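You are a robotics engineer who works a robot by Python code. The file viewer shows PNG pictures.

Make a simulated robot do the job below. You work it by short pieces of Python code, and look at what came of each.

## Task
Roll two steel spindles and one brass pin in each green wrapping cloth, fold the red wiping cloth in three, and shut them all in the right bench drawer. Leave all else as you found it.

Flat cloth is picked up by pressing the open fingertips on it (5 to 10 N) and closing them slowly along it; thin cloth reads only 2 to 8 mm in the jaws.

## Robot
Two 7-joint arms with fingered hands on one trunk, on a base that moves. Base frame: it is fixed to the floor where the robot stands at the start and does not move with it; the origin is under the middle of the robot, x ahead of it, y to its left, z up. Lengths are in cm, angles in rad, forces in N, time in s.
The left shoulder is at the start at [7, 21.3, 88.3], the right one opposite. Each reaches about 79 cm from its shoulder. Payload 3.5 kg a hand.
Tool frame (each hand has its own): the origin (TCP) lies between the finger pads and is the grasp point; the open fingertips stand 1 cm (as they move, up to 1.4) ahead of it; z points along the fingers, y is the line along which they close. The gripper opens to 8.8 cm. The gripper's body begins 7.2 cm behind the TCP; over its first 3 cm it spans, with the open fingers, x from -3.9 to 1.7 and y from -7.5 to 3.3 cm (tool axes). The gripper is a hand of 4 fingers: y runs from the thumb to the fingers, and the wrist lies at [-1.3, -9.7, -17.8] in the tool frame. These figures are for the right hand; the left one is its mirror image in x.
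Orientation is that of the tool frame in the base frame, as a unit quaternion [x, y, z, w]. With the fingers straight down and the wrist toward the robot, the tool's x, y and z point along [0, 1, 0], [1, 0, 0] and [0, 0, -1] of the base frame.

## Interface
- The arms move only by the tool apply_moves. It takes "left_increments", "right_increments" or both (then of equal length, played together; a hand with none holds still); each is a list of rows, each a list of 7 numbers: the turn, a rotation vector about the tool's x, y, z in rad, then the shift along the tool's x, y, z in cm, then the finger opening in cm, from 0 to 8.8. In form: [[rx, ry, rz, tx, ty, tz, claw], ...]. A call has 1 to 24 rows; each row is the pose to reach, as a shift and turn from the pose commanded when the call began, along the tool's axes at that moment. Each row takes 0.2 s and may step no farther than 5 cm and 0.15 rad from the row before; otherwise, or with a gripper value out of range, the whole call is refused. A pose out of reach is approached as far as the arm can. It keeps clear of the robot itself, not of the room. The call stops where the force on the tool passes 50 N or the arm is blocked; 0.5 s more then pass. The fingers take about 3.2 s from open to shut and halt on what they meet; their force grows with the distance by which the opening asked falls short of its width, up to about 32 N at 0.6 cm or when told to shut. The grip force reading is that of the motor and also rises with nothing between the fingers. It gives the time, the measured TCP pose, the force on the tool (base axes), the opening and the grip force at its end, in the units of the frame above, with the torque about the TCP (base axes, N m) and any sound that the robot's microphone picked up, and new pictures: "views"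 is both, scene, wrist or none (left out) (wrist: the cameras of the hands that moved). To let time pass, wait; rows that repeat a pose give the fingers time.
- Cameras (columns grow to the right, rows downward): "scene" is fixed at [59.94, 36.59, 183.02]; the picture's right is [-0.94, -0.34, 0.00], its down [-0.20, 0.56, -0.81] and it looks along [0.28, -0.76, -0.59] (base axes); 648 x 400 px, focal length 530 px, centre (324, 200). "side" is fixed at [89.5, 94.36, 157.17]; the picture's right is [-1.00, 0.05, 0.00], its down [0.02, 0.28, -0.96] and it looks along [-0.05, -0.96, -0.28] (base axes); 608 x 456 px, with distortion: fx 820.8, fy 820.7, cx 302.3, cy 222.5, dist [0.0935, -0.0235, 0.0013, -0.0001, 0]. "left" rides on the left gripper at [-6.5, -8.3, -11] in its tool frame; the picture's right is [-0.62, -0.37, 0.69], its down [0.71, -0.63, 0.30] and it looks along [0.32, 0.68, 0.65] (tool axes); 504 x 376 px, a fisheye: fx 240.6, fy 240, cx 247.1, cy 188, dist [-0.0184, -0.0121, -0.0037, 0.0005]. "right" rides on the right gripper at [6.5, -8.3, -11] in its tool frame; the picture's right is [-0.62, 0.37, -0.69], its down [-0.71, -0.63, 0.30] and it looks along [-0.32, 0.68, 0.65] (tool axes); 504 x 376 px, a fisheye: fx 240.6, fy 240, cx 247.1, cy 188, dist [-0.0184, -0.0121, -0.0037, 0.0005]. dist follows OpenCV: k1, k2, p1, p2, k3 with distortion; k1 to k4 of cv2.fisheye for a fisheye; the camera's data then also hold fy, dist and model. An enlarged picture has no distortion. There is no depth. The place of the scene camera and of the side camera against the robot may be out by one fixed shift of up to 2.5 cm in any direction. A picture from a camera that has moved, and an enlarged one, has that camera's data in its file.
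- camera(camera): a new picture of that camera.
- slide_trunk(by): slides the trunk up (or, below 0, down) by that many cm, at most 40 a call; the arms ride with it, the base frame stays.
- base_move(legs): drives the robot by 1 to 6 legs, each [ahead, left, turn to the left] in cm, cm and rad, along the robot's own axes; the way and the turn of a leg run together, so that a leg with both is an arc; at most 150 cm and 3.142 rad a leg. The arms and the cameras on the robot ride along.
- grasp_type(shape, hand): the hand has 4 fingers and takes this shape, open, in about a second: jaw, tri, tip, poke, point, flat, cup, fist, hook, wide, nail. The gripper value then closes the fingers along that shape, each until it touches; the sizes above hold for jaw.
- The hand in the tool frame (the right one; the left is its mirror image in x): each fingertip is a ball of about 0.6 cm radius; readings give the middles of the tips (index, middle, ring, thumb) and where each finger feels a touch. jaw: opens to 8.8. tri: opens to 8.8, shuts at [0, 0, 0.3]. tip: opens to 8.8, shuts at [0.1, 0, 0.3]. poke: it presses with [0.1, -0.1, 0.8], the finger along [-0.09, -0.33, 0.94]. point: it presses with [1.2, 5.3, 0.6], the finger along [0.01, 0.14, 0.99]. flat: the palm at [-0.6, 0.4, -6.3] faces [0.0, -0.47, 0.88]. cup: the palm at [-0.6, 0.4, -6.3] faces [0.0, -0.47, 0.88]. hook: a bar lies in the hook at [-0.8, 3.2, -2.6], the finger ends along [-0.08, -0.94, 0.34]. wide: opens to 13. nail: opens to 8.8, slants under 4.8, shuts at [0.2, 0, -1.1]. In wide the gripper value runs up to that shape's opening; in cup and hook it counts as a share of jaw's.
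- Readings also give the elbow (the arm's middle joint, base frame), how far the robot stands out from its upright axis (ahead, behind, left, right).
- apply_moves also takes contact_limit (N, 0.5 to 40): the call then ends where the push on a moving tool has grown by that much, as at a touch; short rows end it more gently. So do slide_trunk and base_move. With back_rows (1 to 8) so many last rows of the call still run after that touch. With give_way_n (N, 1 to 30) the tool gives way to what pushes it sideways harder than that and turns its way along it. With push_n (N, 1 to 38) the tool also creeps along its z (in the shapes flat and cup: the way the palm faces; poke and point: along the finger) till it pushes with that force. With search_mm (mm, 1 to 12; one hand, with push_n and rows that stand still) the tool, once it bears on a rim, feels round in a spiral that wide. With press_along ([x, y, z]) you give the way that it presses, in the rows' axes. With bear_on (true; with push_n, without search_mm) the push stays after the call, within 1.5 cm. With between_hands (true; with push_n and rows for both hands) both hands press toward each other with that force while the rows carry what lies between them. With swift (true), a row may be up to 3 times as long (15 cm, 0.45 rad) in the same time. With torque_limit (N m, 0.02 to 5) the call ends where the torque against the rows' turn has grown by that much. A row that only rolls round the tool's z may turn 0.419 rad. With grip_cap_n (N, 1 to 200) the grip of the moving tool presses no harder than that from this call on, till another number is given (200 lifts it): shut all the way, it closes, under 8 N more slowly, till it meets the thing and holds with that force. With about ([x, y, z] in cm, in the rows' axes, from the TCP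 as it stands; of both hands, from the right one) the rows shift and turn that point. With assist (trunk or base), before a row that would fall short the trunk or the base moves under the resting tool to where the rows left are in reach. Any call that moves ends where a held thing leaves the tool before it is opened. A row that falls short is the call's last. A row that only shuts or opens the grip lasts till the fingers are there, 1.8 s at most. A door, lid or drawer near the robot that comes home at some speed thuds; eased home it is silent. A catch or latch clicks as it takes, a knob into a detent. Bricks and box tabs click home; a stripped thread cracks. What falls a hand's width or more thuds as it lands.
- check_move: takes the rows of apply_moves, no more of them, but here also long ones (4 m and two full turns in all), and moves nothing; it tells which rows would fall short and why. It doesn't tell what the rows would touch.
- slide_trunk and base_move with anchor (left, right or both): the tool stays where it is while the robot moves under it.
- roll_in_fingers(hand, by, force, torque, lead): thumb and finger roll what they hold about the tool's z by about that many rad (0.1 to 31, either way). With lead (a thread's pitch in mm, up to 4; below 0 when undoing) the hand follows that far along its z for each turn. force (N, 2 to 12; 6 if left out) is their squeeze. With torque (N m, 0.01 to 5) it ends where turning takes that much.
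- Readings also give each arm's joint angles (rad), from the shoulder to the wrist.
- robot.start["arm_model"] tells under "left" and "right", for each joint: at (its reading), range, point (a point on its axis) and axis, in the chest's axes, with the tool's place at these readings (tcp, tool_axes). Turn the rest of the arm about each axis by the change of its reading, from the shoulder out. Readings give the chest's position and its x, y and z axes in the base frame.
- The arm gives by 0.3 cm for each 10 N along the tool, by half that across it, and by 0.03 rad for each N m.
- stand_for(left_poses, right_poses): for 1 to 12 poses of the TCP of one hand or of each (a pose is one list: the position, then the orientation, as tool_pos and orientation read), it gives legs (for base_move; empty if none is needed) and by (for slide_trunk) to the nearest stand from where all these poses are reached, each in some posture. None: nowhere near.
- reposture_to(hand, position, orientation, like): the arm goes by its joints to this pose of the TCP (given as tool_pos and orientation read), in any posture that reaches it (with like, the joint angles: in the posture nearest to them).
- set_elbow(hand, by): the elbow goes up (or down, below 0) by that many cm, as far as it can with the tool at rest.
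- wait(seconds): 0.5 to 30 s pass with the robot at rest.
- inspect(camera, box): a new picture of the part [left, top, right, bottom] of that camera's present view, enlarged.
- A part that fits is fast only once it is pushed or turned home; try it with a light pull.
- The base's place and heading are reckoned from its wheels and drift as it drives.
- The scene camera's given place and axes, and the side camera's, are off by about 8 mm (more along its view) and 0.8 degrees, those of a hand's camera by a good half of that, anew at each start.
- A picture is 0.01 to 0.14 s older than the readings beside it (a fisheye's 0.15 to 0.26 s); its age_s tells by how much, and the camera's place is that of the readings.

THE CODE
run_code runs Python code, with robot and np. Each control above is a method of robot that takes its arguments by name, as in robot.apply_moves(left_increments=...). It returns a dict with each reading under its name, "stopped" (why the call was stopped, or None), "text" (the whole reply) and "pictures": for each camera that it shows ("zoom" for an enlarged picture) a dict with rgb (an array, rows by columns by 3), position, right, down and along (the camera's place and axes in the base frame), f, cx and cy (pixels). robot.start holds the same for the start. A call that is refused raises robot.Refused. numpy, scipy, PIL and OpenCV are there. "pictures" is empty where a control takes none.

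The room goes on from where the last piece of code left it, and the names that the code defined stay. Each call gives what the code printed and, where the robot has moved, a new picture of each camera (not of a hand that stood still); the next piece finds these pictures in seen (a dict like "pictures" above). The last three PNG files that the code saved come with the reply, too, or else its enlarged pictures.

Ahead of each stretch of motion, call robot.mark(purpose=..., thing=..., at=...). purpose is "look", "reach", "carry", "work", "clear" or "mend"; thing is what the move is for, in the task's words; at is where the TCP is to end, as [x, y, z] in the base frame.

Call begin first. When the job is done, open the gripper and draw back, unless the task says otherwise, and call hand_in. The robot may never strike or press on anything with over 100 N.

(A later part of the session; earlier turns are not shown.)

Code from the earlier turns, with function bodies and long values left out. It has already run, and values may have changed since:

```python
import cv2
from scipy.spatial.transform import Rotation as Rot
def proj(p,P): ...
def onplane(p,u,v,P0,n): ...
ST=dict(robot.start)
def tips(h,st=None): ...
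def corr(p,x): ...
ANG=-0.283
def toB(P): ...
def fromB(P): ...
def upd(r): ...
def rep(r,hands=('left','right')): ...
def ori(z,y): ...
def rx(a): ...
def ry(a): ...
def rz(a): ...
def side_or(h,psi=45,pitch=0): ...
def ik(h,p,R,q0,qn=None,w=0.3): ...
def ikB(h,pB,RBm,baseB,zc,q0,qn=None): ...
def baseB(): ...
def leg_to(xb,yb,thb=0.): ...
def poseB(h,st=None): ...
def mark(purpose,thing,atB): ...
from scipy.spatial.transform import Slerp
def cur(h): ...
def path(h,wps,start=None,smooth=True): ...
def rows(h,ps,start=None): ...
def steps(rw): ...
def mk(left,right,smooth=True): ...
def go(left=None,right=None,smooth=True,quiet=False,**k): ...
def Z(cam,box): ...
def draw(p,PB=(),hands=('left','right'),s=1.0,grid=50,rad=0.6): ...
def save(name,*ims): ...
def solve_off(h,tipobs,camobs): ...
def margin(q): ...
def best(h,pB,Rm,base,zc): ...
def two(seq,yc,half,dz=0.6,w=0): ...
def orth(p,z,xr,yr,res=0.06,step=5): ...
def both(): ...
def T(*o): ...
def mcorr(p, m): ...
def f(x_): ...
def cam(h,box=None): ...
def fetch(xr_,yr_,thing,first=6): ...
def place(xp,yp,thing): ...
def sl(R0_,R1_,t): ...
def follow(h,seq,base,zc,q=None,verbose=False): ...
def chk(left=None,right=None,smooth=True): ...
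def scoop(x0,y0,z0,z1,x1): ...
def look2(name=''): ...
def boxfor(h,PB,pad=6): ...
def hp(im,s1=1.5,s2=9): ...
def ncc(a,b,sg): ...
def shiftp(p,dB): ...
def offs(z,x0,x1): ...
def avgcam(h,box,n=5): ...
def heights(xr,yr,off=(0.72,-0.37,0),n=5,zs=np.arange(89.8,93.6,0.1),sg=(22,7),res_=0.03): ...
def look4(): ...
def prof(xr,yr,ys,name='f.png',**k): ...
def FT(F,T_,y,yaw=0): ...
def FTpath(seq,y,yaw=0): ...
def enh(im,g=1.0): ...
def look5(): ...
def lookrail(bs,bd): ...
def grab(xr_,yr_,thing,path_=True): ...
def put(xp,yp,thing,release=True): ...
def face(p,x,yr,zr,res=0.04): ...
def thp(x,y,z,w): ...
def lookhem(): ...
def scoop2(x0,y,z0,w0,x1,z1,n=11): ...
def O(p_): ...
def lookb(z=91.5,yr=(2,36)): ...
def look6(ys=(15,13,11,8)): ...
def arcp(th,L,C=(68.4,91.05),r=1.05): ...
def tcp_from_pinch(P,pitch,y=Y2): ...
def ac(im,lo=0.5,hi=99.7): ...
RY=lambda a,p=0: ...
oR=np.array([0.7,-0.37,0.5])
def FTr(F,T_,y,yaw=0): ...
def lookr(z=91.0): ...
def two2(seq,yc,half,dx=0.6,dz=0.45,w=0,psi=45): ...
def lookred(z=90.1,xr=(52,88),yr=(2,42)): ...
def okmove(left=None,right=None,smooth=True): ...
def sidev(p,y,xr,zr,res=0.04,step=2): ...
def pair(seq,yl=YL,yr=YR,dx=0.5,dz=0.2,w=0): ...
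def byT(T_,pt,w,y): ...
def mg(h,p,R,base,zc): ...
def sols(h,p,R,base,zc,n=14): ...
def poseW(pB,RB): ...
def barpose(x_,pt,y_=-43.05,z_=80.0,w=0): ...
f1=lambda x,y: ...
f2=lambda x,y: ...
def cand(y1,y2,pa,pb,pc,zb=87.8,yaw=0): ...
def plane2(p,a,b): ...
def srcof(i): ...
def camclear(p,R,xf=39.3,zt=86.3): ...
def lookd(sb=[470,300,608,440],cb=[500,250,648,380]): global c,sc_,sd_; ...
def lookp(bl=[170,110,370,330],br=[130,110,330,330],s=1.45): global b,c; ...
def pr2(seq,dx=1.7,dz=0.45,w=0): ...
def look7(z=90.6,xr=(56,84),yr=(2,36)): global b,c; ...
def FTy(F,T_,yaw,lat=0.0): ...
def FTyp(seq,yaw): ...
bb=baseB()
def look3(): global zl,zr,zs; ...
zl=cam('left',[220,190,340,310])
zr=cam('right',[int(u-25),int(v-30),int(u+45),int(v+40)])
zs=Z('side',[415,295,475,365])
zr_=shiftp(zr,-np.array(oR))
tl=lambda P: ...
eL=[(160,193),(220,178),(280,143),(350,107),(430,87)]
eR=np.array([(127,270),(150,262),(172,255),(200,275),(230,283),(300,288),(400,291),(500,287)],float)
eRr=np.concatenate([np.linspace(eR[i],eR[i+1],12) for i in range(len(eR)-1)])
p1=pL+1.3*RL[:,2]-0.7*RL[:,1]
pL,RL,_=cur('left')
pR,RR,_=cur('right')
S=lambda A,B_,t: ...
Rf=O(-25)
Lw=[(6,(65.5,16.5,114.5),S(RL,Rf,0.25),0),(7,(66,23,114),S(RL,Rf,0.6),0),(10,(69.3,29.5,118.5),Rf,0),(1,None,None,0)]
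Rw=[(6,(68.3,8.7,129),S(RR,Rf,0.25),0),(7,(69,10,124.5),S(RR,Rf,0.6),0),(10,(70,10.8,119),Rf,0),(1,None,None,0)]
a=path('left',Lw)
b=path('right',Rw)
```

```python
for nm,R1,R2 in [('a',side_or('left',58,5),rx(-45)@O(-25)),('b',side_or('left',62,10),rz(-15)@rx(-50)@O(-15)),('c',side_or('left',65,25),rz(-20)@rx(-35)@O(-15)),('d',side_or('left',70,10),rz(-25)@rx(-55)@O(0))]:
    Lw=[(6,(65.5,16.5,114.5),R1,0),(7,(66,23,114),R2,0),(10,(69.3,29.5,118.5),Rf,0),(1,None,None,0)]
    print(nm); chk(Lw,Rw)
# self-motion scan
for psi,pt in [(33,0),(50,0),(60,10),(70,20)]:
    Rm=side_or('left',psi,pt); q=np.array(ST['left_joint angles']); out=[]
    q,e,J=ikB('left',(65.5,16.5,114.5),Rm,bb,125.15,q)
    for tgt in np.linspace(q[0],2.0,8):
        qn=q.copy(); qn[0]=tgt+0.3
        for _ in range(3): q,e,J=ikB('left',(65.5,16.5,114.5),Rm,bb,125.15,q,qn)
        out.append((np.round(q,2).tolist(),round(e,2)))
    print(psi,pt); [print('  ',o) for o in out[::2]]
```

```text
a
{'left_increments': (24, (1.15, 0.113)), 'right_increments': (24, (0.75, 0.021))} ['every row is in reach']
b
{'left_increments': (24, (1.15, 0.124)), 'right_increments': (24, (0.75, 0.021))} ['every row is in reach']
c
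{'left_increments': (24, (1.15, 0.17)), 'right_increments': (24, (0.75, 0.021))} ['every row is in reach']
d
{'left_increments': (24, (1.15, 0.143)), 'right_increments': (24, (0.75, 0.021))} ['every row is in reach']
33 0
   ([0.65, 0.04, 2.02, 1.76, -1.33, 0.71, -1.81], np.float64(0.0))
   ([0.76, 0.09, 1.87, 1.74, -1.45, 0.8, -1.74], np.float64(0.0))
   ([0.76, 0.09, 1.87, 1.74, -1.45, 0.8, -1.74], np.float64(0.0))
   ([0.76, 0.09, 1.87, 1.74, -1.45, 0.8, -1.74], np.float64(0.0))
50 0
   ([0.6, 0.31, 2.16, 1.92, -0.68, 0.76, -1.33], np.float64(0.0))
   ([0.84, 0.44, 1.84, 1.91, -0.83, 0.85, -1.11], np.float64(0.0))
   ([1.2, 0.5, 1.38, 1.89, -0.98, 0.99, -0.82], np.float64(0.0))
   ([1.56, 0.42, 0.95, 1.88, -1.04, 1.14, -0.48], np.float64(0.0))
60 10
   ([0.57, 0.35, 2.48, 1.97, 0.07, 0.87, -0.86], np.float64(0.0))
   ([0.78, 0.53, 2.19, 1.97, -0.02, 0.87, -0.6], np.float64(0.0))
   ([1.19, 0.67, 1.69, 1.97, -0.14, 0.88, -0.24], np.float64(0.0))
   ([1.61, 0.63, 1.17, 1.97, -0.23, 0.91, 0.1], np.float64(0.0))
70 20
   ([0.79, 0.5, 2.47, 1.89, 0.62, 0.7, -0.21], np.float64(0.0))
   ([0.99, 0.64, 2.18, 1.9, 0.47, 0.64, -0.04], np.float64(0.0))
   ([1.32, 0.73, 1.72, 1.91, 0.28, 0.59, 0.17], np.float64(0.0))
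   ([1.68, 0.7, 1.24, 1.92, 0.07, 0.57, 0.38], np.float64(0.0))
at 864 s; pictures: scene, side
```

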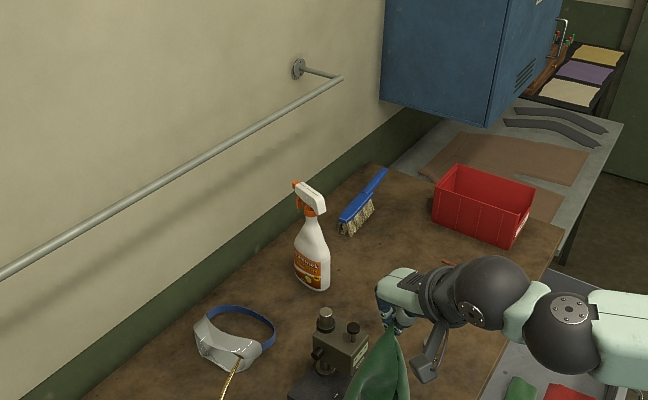

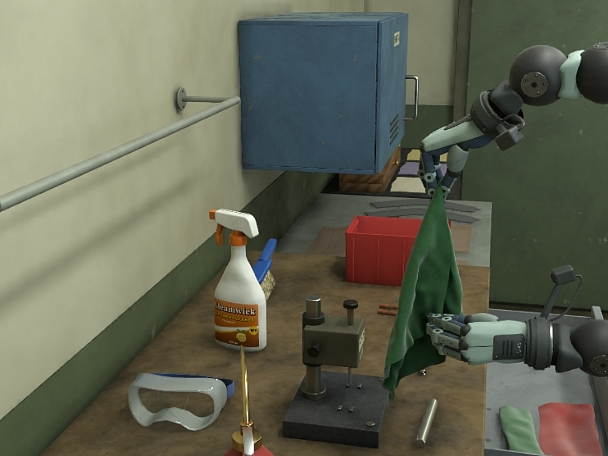

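```python
print(np.round(cur('left')[0],1),np.round(cur('right')[0],1),ST['time'])
Lw=[(6,(65.5,16.5,114.5),side_or('left',58,5),0),(7,(66,23,114),rx(-45)@O(-25),0),(10,(69.3,29.3,118.5),Rf,0),(1,None,None,0)]
mark('mend','green wrapping cloth',(69.3,29.3,118.5))
if okmove(Lw,Rw):
    r=go(Lw,Rw)
    ps=cam('left'); pr=cam('right'); zs=Z('side',[340,230,540,456])
    save('d.png',draw(ps,s=1.7),draw(pr,s=1.7))
    save('e.png',draw(zs,s=1.6))
```

```text
[ 67.1  11.4 115.6] [ 68.    8.  131.5] 860.2
t 869.6 stopped: None
left B [ 69.25  29.27 118.43] z [ 0.43 -0.01 -0.9 ] y [0.9  0.   0.43] F [ 1.17 -0.08  0.2 ] w 0.0 gf 13.9 q [ 1.74  0.6   1.78  1.76  1.31  0.78 -0.6 ]
right B [ 69.94  10.84 119.02] z [ 0.42  0.   -0.91] y [0.91 0.   0.42] F [ 0.13 -0.8  -1.  ] w 0.0 gf 20.0 q [ 2.58 -0.14  0.43  1.73  0.44  0.22  0.2 ]
at 870 s; pictures: scene, right, left, side, d.png, e.png
```

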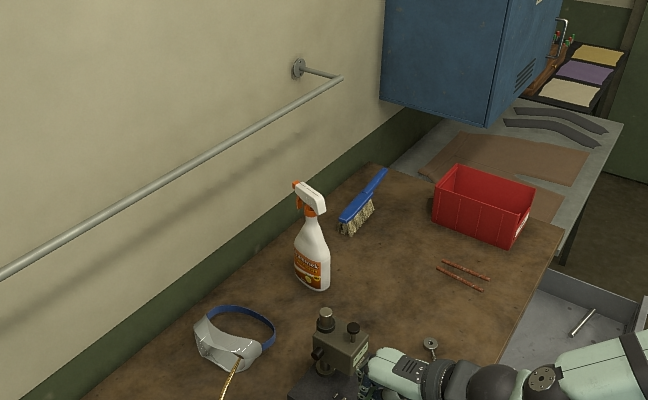

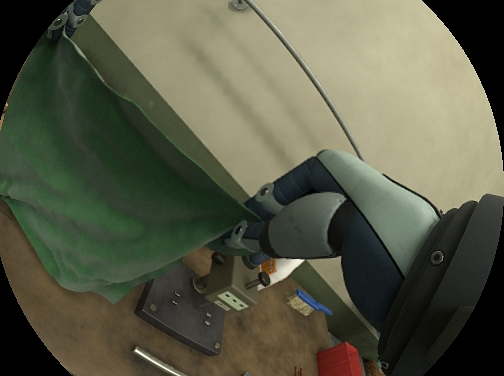

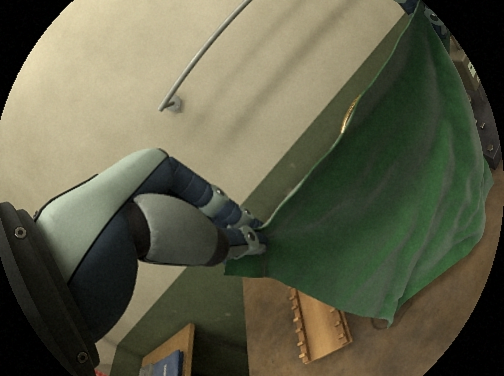

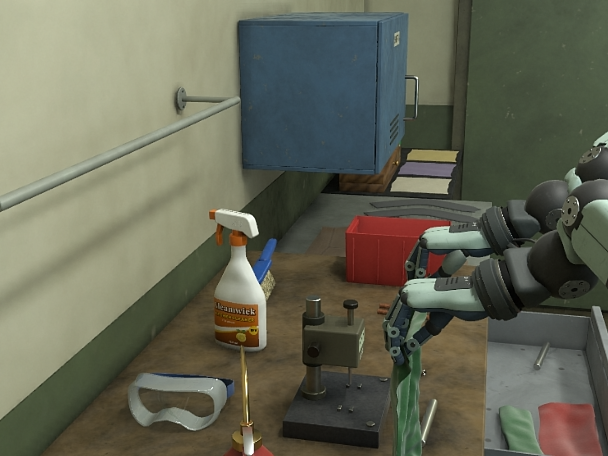

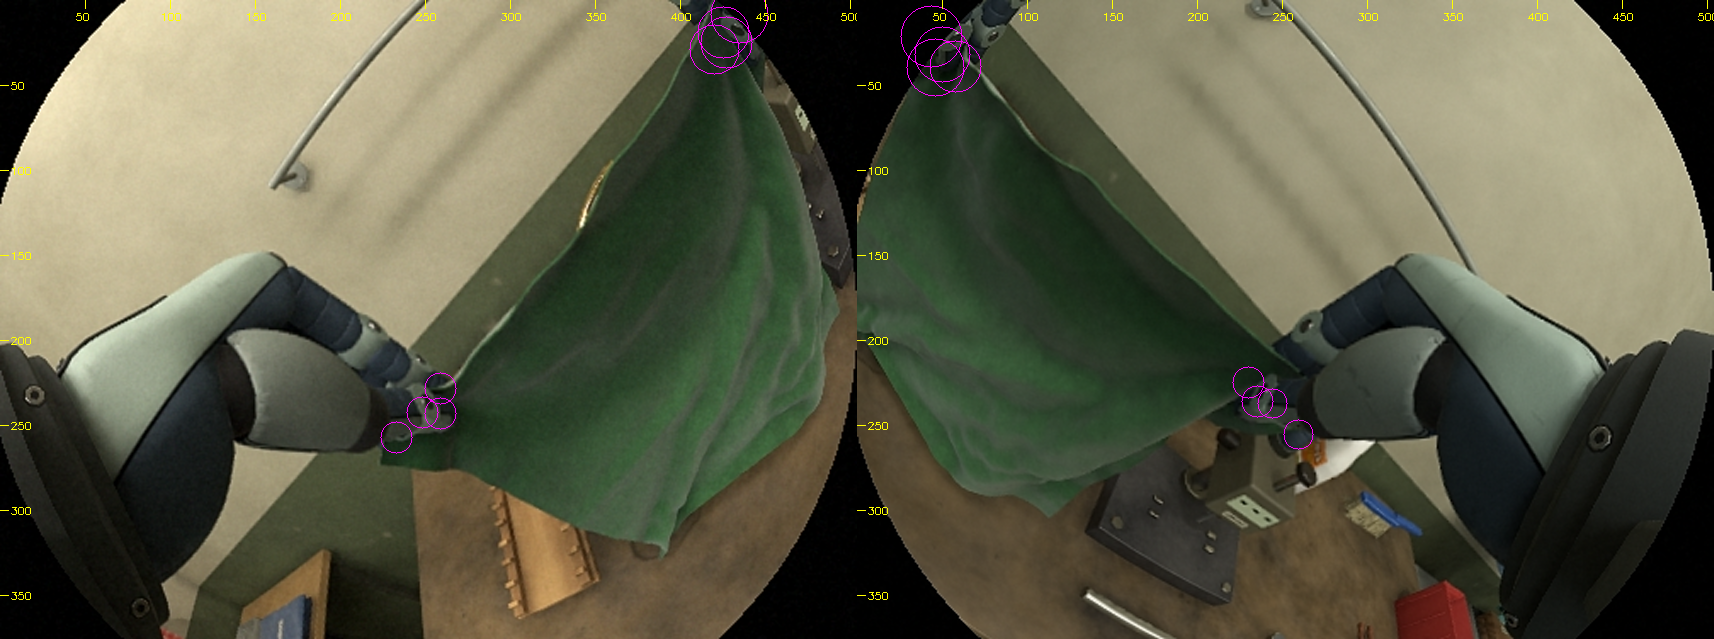

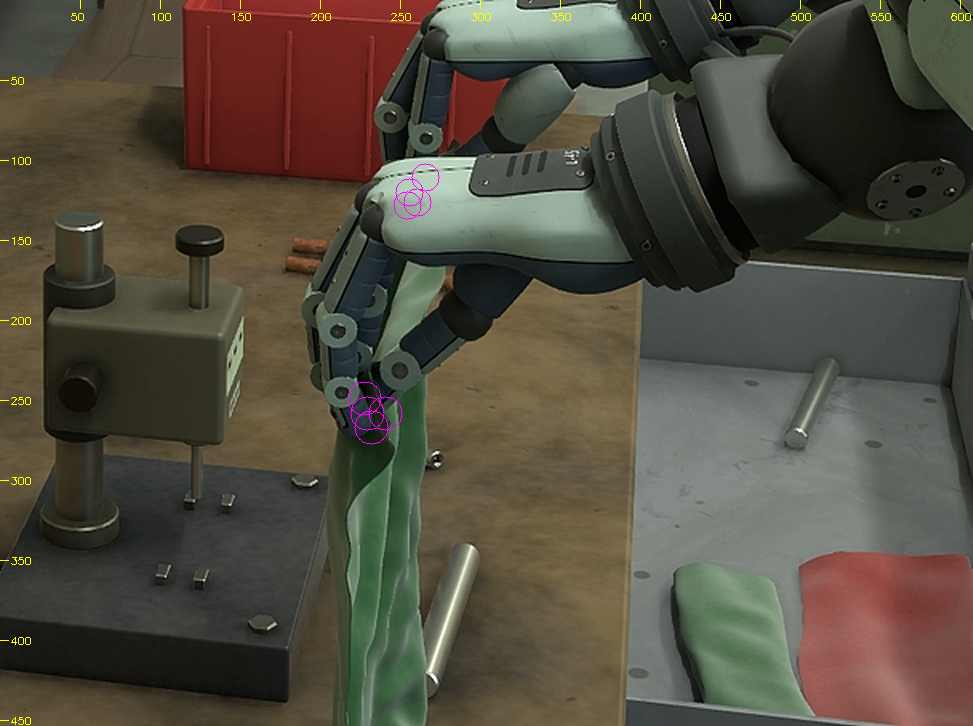

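```python
pr_=shiftp(pr,-np.array(oR))
print('D bottom-left',T((ps,392,327),(pr_,2,193)))
print('B bottom-right',T((ps,492,182),(pr_,114,303)))
print('top edge kink',T((ps,339,138),(pr_,118,93)),T((ps,355,100),(pr_,135,103)))
for nm,p_,uv in [('D',ps,(392,327)),('B',pr_,(114,303)),('A',ps,(224,273))]:
    print(nm,toB(onplane(p_,*uv,fromB((69,0,0)),fromB((1,0,0)))))
print(toB(ps['position']),toB(pr_['position']))
s2=Z('side',[200,300,300,456]); sc=Z('scene',[180,320,280,400])
save('d.png',draw(s2,s=1.3,hands=()),draw(sc,s=1.3,hands=()))
zl=cam('left',[200,190,300,290]); zr=cam('right',[190,180,290,280])
save('e.png',ac(draw(zl,s=1.6,hands=('left',))),ac(draw(zr,s=1.6,hands=('right',))))
```

```text
D bottom-left (array([67.9 , 29.29, 99.35]), [1.03, 1.03])
B bottom-right (array([ 69.53,  10.9 , 100.56]), [0.0, 0.0])
top edge kink (array([ 68.11,  21.9 , 119.32]), [0.01, 0.01]) (array([ 66.67,  20.34, 120.52]), [0.11, 0.11])
D [69.   31.16 93.75]
B [ 69.    11.19 101.59]
A [ 69.    32.99 118.07]
[ 57.47  23.03 124.78] [ 57.03  17.62 125.02]
at 870 s; pictures: d.png, e.png
```

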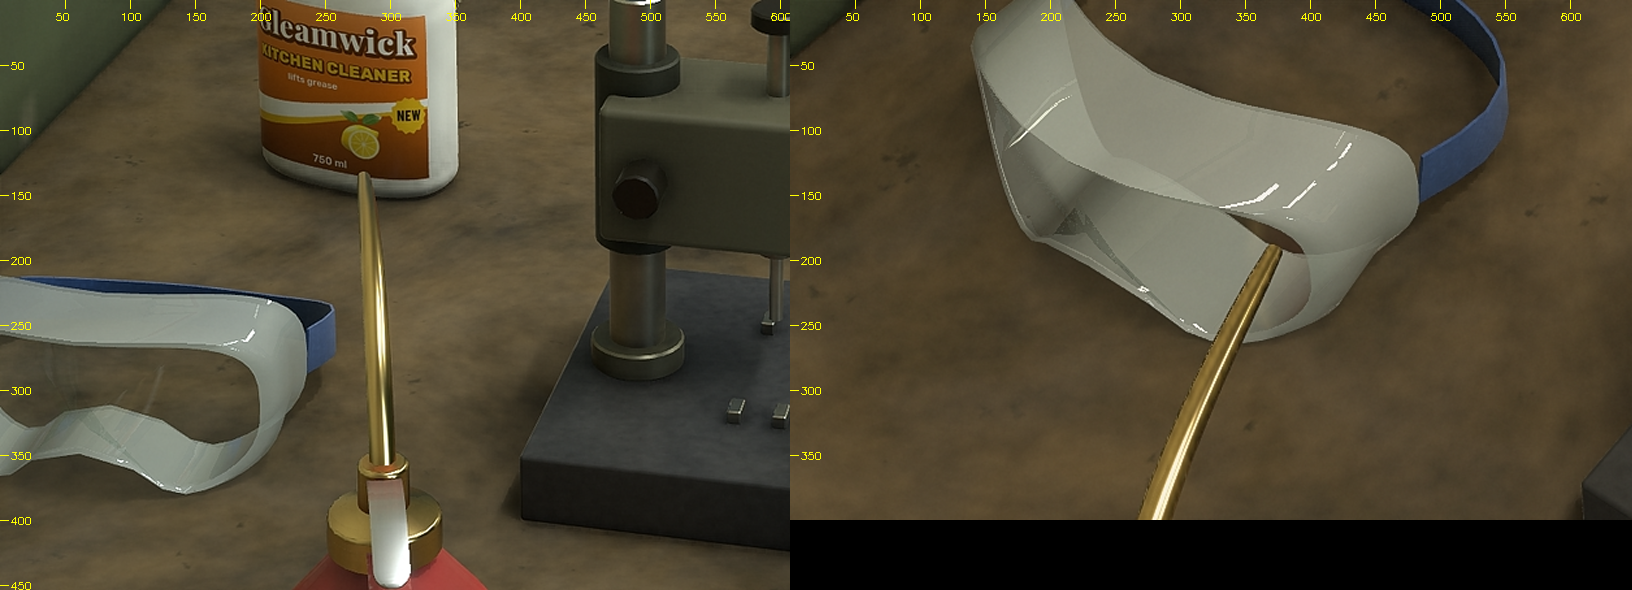

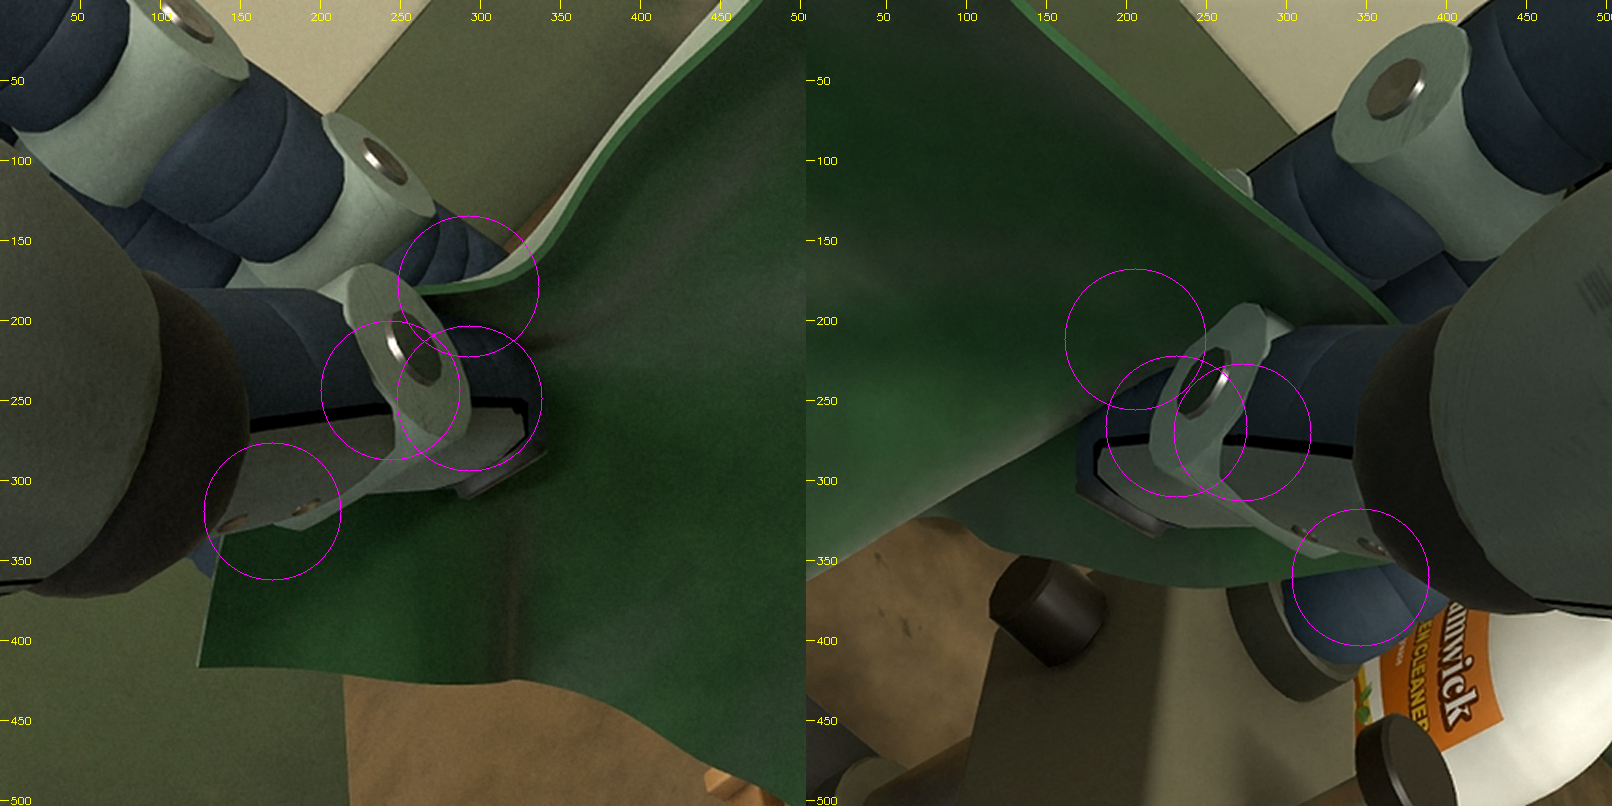

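```python
zl=cam('left',[340,150,504,340]); zr=cam('right',[0,160,170,330])
save('d.png',ac(draw(zl,s=1.7,hands=())),ac(draw(zr,s=1.7,hands=())))
# orthographic front views on the plane x'=69
def front(p,x0,yr=(36,4),zr_=(124,88),res=0.06):
    ys=np.arange(yr[0],yr[1],-res); zs_=np.arange(zr_[0],zr_[1],-res); Y,Zz=np.meshgrid(ys,zs_)
    PB=np.stack([np.full(Y.size,x0),Y.ravel(),Zz.ravel()],1); c,s=np.cos(ANG),np.sin(ANG)
    P=np.stack([c*PB[:,0]-s*PB[:,1],s*PB[:,0]+c*PB[:,1],PB[:,2]],1)
    uv=proj(p,P).astype(np.float32).reshape(*Y.shape,2)
    im=cv2.remap(np.ascontiguousarray(p['rgb']),uv[...,0],uv[...,1],cv2.INTER_CUBIC)
    for y in range(5,36,5): cv2.line(im,(int((yr[0]-y)/res),0),(int((yr[0]-y)/res),im.shape[0]),(255,255,0),1); cv2.putText(im,str(y),(int((yr[0]-y)/res)+2,12),0,0.4,(255,255,0),1)
    for z in range(90,124,5): cv2.line(im,(0,int((zr_[0]-z)/res)),(im.shape[1],int((zr_[0]-z)/res)),(255,255,0),1); cv2.putText(im,str(z),(2,int((zr_[0]-z)/res)-2),0,0.4,(255,255,0),1)
    return im
save('e.png',front(ps,69),front(pr_,69))
print(T((s2,280,133),(sc,373,190)))
```

```text
(array([ 94.8 ,  10.65, 108.22]), [0.05, 0.05])
at 870 s; pictures: d.png, e.png
```

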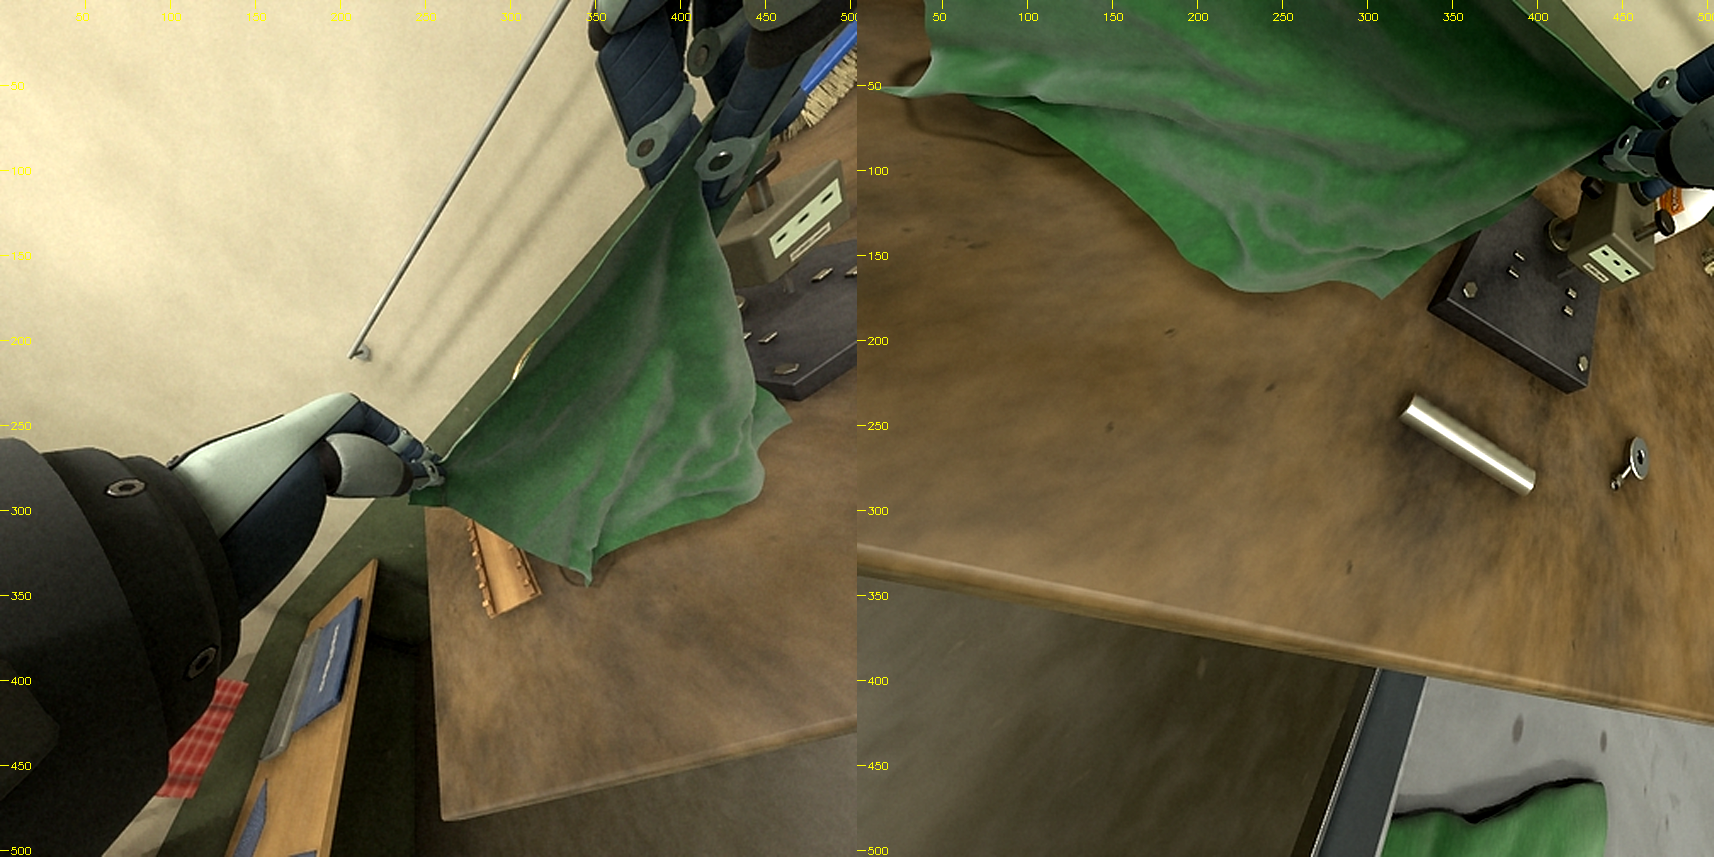

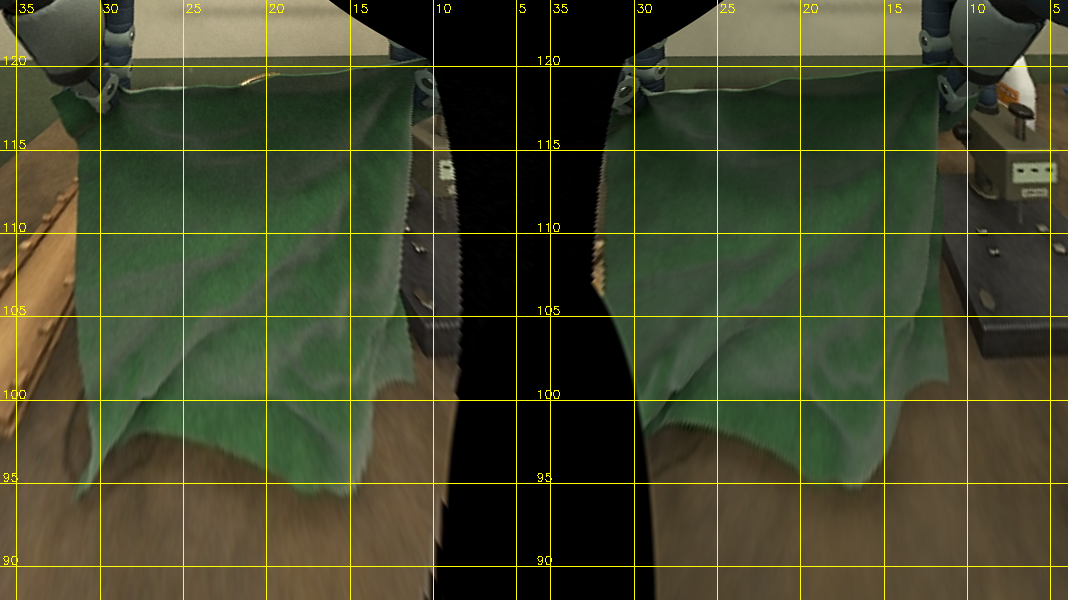

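```python
zr_=shiftp(zr,-np.array(oR))
print('B',T((zl,466,247),(zr_,309,175)))
print('D',T((zl,346,344),(zr_,14,52)))
print('v',T((zl,446,291),(zr_,222,168)))
print('v2',T((zl,446,258),(zr_,280,165)))
print('v3',T((zl,356,325),(zr_,70,58)))
print('v4',T((zl,428,301),(zr_,188,144)))
print(ST['left_wrist_force'],ST['right_wrist_force'])
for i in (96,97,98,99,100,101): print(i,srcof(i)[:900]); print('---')
```

```text
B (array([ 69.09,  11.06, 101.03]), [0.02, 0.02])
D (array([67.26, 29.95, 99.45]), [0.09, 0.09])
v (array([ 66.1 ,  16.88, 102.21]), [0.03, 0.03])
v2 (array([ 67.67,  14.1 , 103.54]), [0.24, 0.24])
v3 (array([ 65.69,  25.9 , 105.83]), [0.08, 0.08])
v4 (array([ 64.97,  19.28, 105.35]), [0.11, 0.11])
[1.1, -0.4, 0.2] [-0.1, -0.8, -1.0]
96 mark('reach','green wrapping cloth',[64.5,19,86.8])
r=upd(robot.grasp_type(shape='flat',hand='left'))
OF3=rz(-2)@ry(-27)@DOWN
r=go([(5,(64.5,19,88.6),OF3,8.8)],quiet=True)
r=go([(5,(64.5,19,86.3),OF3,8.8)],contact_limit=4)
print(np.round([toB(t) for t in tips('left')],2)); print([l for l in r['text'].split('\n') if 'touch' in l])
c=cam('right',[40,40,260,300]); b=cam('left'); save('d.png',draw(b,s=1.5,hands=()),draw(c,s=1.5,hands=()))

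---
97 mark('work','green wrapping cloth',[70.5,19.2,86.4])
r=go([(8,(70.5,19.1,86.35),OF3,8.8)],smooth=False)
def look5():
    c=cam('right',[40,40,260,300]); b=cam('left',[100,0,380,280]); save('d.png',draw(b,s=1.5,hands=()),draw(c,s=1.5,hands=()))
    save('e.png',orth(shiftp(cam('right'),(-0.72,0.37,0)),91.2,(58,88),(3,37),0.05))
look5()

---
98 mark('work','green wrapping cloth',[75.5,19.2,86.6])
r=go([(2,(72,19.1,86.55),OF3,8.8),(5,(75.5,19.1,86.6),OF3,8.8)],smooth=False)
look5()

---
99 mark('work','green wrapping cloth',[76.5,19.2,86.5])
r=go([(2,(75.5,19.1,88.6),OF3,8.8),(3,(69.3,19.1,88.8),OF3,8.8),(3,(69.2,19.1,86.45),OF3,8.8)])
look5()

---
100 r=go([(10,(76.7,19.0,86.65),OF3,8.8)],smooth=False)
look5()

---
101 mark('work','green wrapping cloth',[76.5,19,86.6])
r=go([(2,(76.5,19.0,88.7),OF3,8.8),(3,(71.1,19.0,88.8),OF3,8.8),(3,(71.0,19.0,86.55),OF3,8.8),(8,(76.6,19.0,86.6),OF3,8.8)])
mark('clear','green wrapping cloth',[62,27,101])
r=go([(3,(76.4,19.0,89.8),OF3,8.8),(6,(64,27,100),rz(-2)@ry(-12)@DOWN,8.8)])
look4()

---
at 870 s; pictures: none, as the robot has not moved
```

```python
def lay(seq,yl=29.6,yr=10.7,dx=1.2,dz=0.3):
    return [(n,(x_,yl,z_),O(pt),0) for n,x_,z_,pt in seq],[(n,(x_+dx,yr,z_+dz),O(pt),0) for n,x_,z_,pt in seq]
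Lw,Rw=lay([(10,82.5,119,-30),(3,82.3,117,-30),(4,80,113.5,-32),(5,75,108.5,-36)])
chk(Lw,Rw)
L2,R2=lay([(6,82.5,119,-30),(2,82.3,117,-30),(2,80,113.5,-32),(3,75,108.5,-36),(4,67,100.5,-42),(5,58.2,92.2,-47)]); chk(L2,R2)
mark('carry','green wrapping cloth',(75,29.6,108.5))
if okmove(Lw,Rw):
    r=go(Lw,Rw)
    ps=cam('left'); pr=cam('right'); zs=Z('side',[260,280,460,456])
    save('d.png',draw(ps,s=1.7),draw(pr,s=1.7))
    save('e.png',draw(zs,s=1.6))
```

```text
{'left_increments': (22, (2.32, 0.014)), 'right_increments': (22, (2.4, 0.014))} ['every row is in reach']
{'left_increments': (22, (3.73, 0.026)), 'right_increments': (22, (3.86, 0.026))} ['every row is in reach']
t 875.7 stopped: None
left B [ 75.02  29.73 108.62] z [ 0.58  0.01 -0.81] y [ 0.81 -0.    0.58] F [ 1.27 -0.78  0.8 ] w 0.0 gf 14.1 q [ 1.57  0.65  1.42  1.67  0.36  0.97 -1.15]
right B [ 76.22  10.68 108.79] z [ 0.59  0.   -0.81] y [0.81 0.   0.59] F [-0.14 -0.25 -0.6 ] w 0.0 gf 19.7 q [ 2.15 -0.17  0.39  1.5   0.49  0.64  0.17]
at 876 s; pictures: scene, right, left, side, d.png, e.png
```

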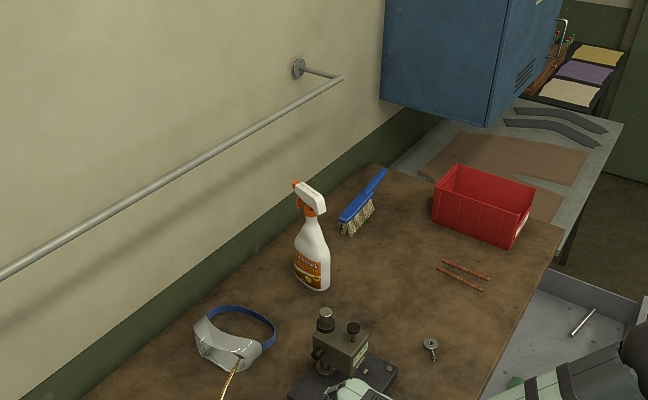

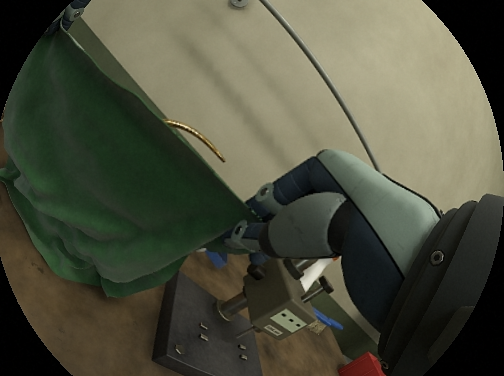

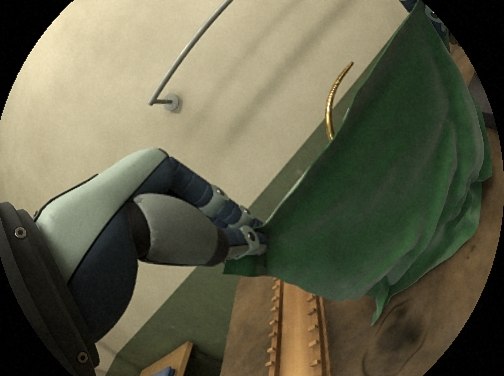

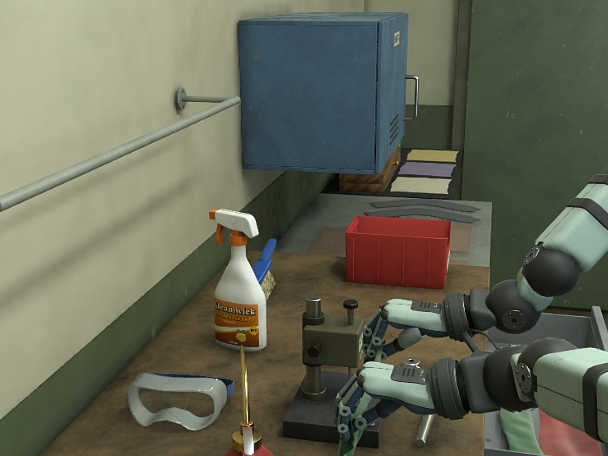

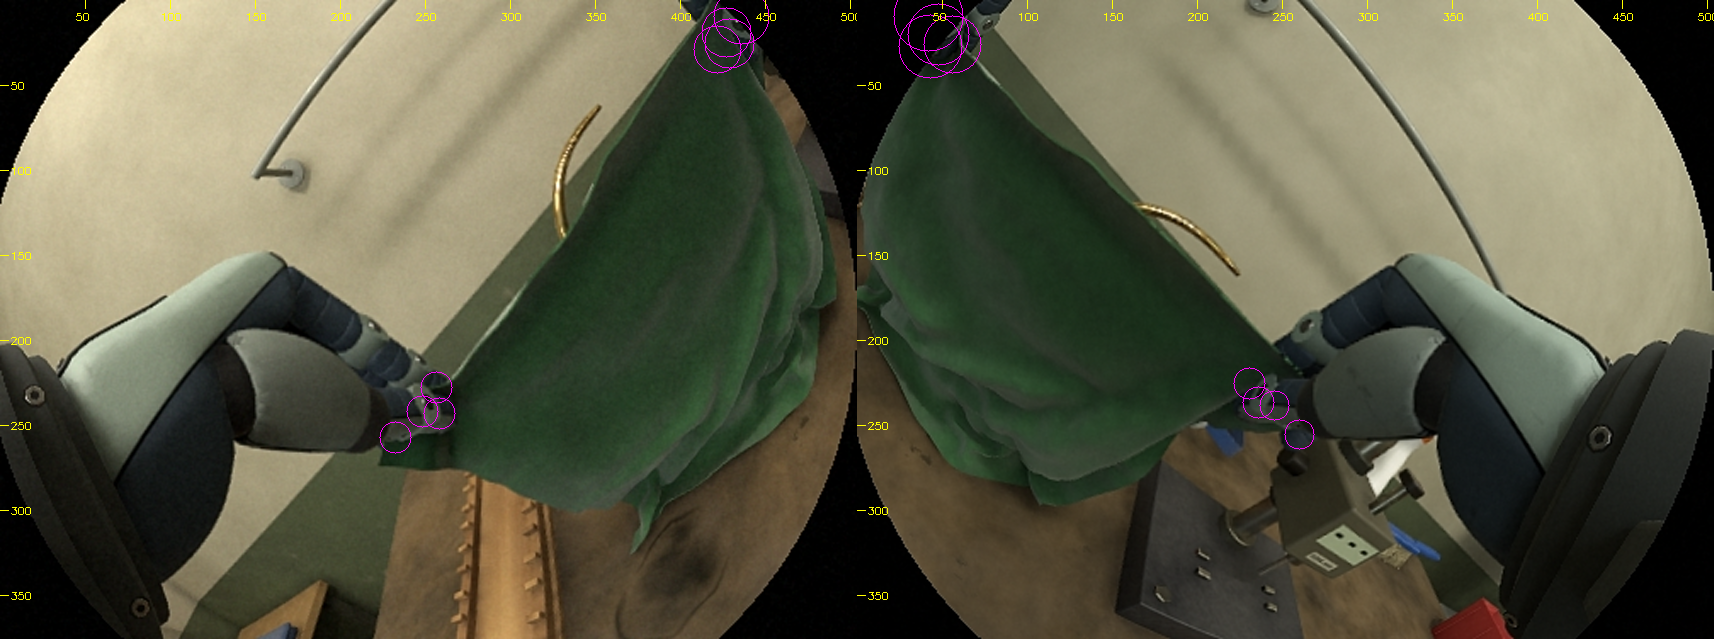

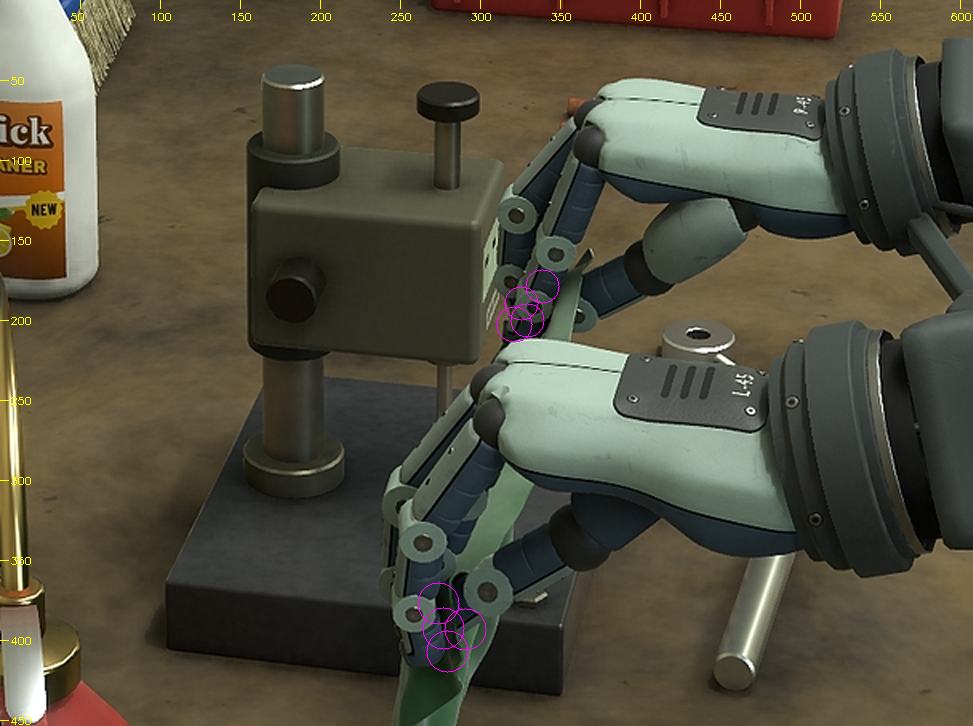

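```python
pr_=shiftp(pr,-np.array(oR))
save('d.png',ac(orth(ps,90.2,(66,92),(3,39),0.05)),ac(orth(pr_,90.2,(66,92),(3,39),0.05)))
zl=cam('left',[350,230,440,340]); zr=cam('right',[40,220,150,320])
save('e.png',ac(draw(zl,s=1.6,hands=())),ac(draw(zr,s=1.6,hands=())))
```

```text
at 876 s; pictures: d.png, e.png
```

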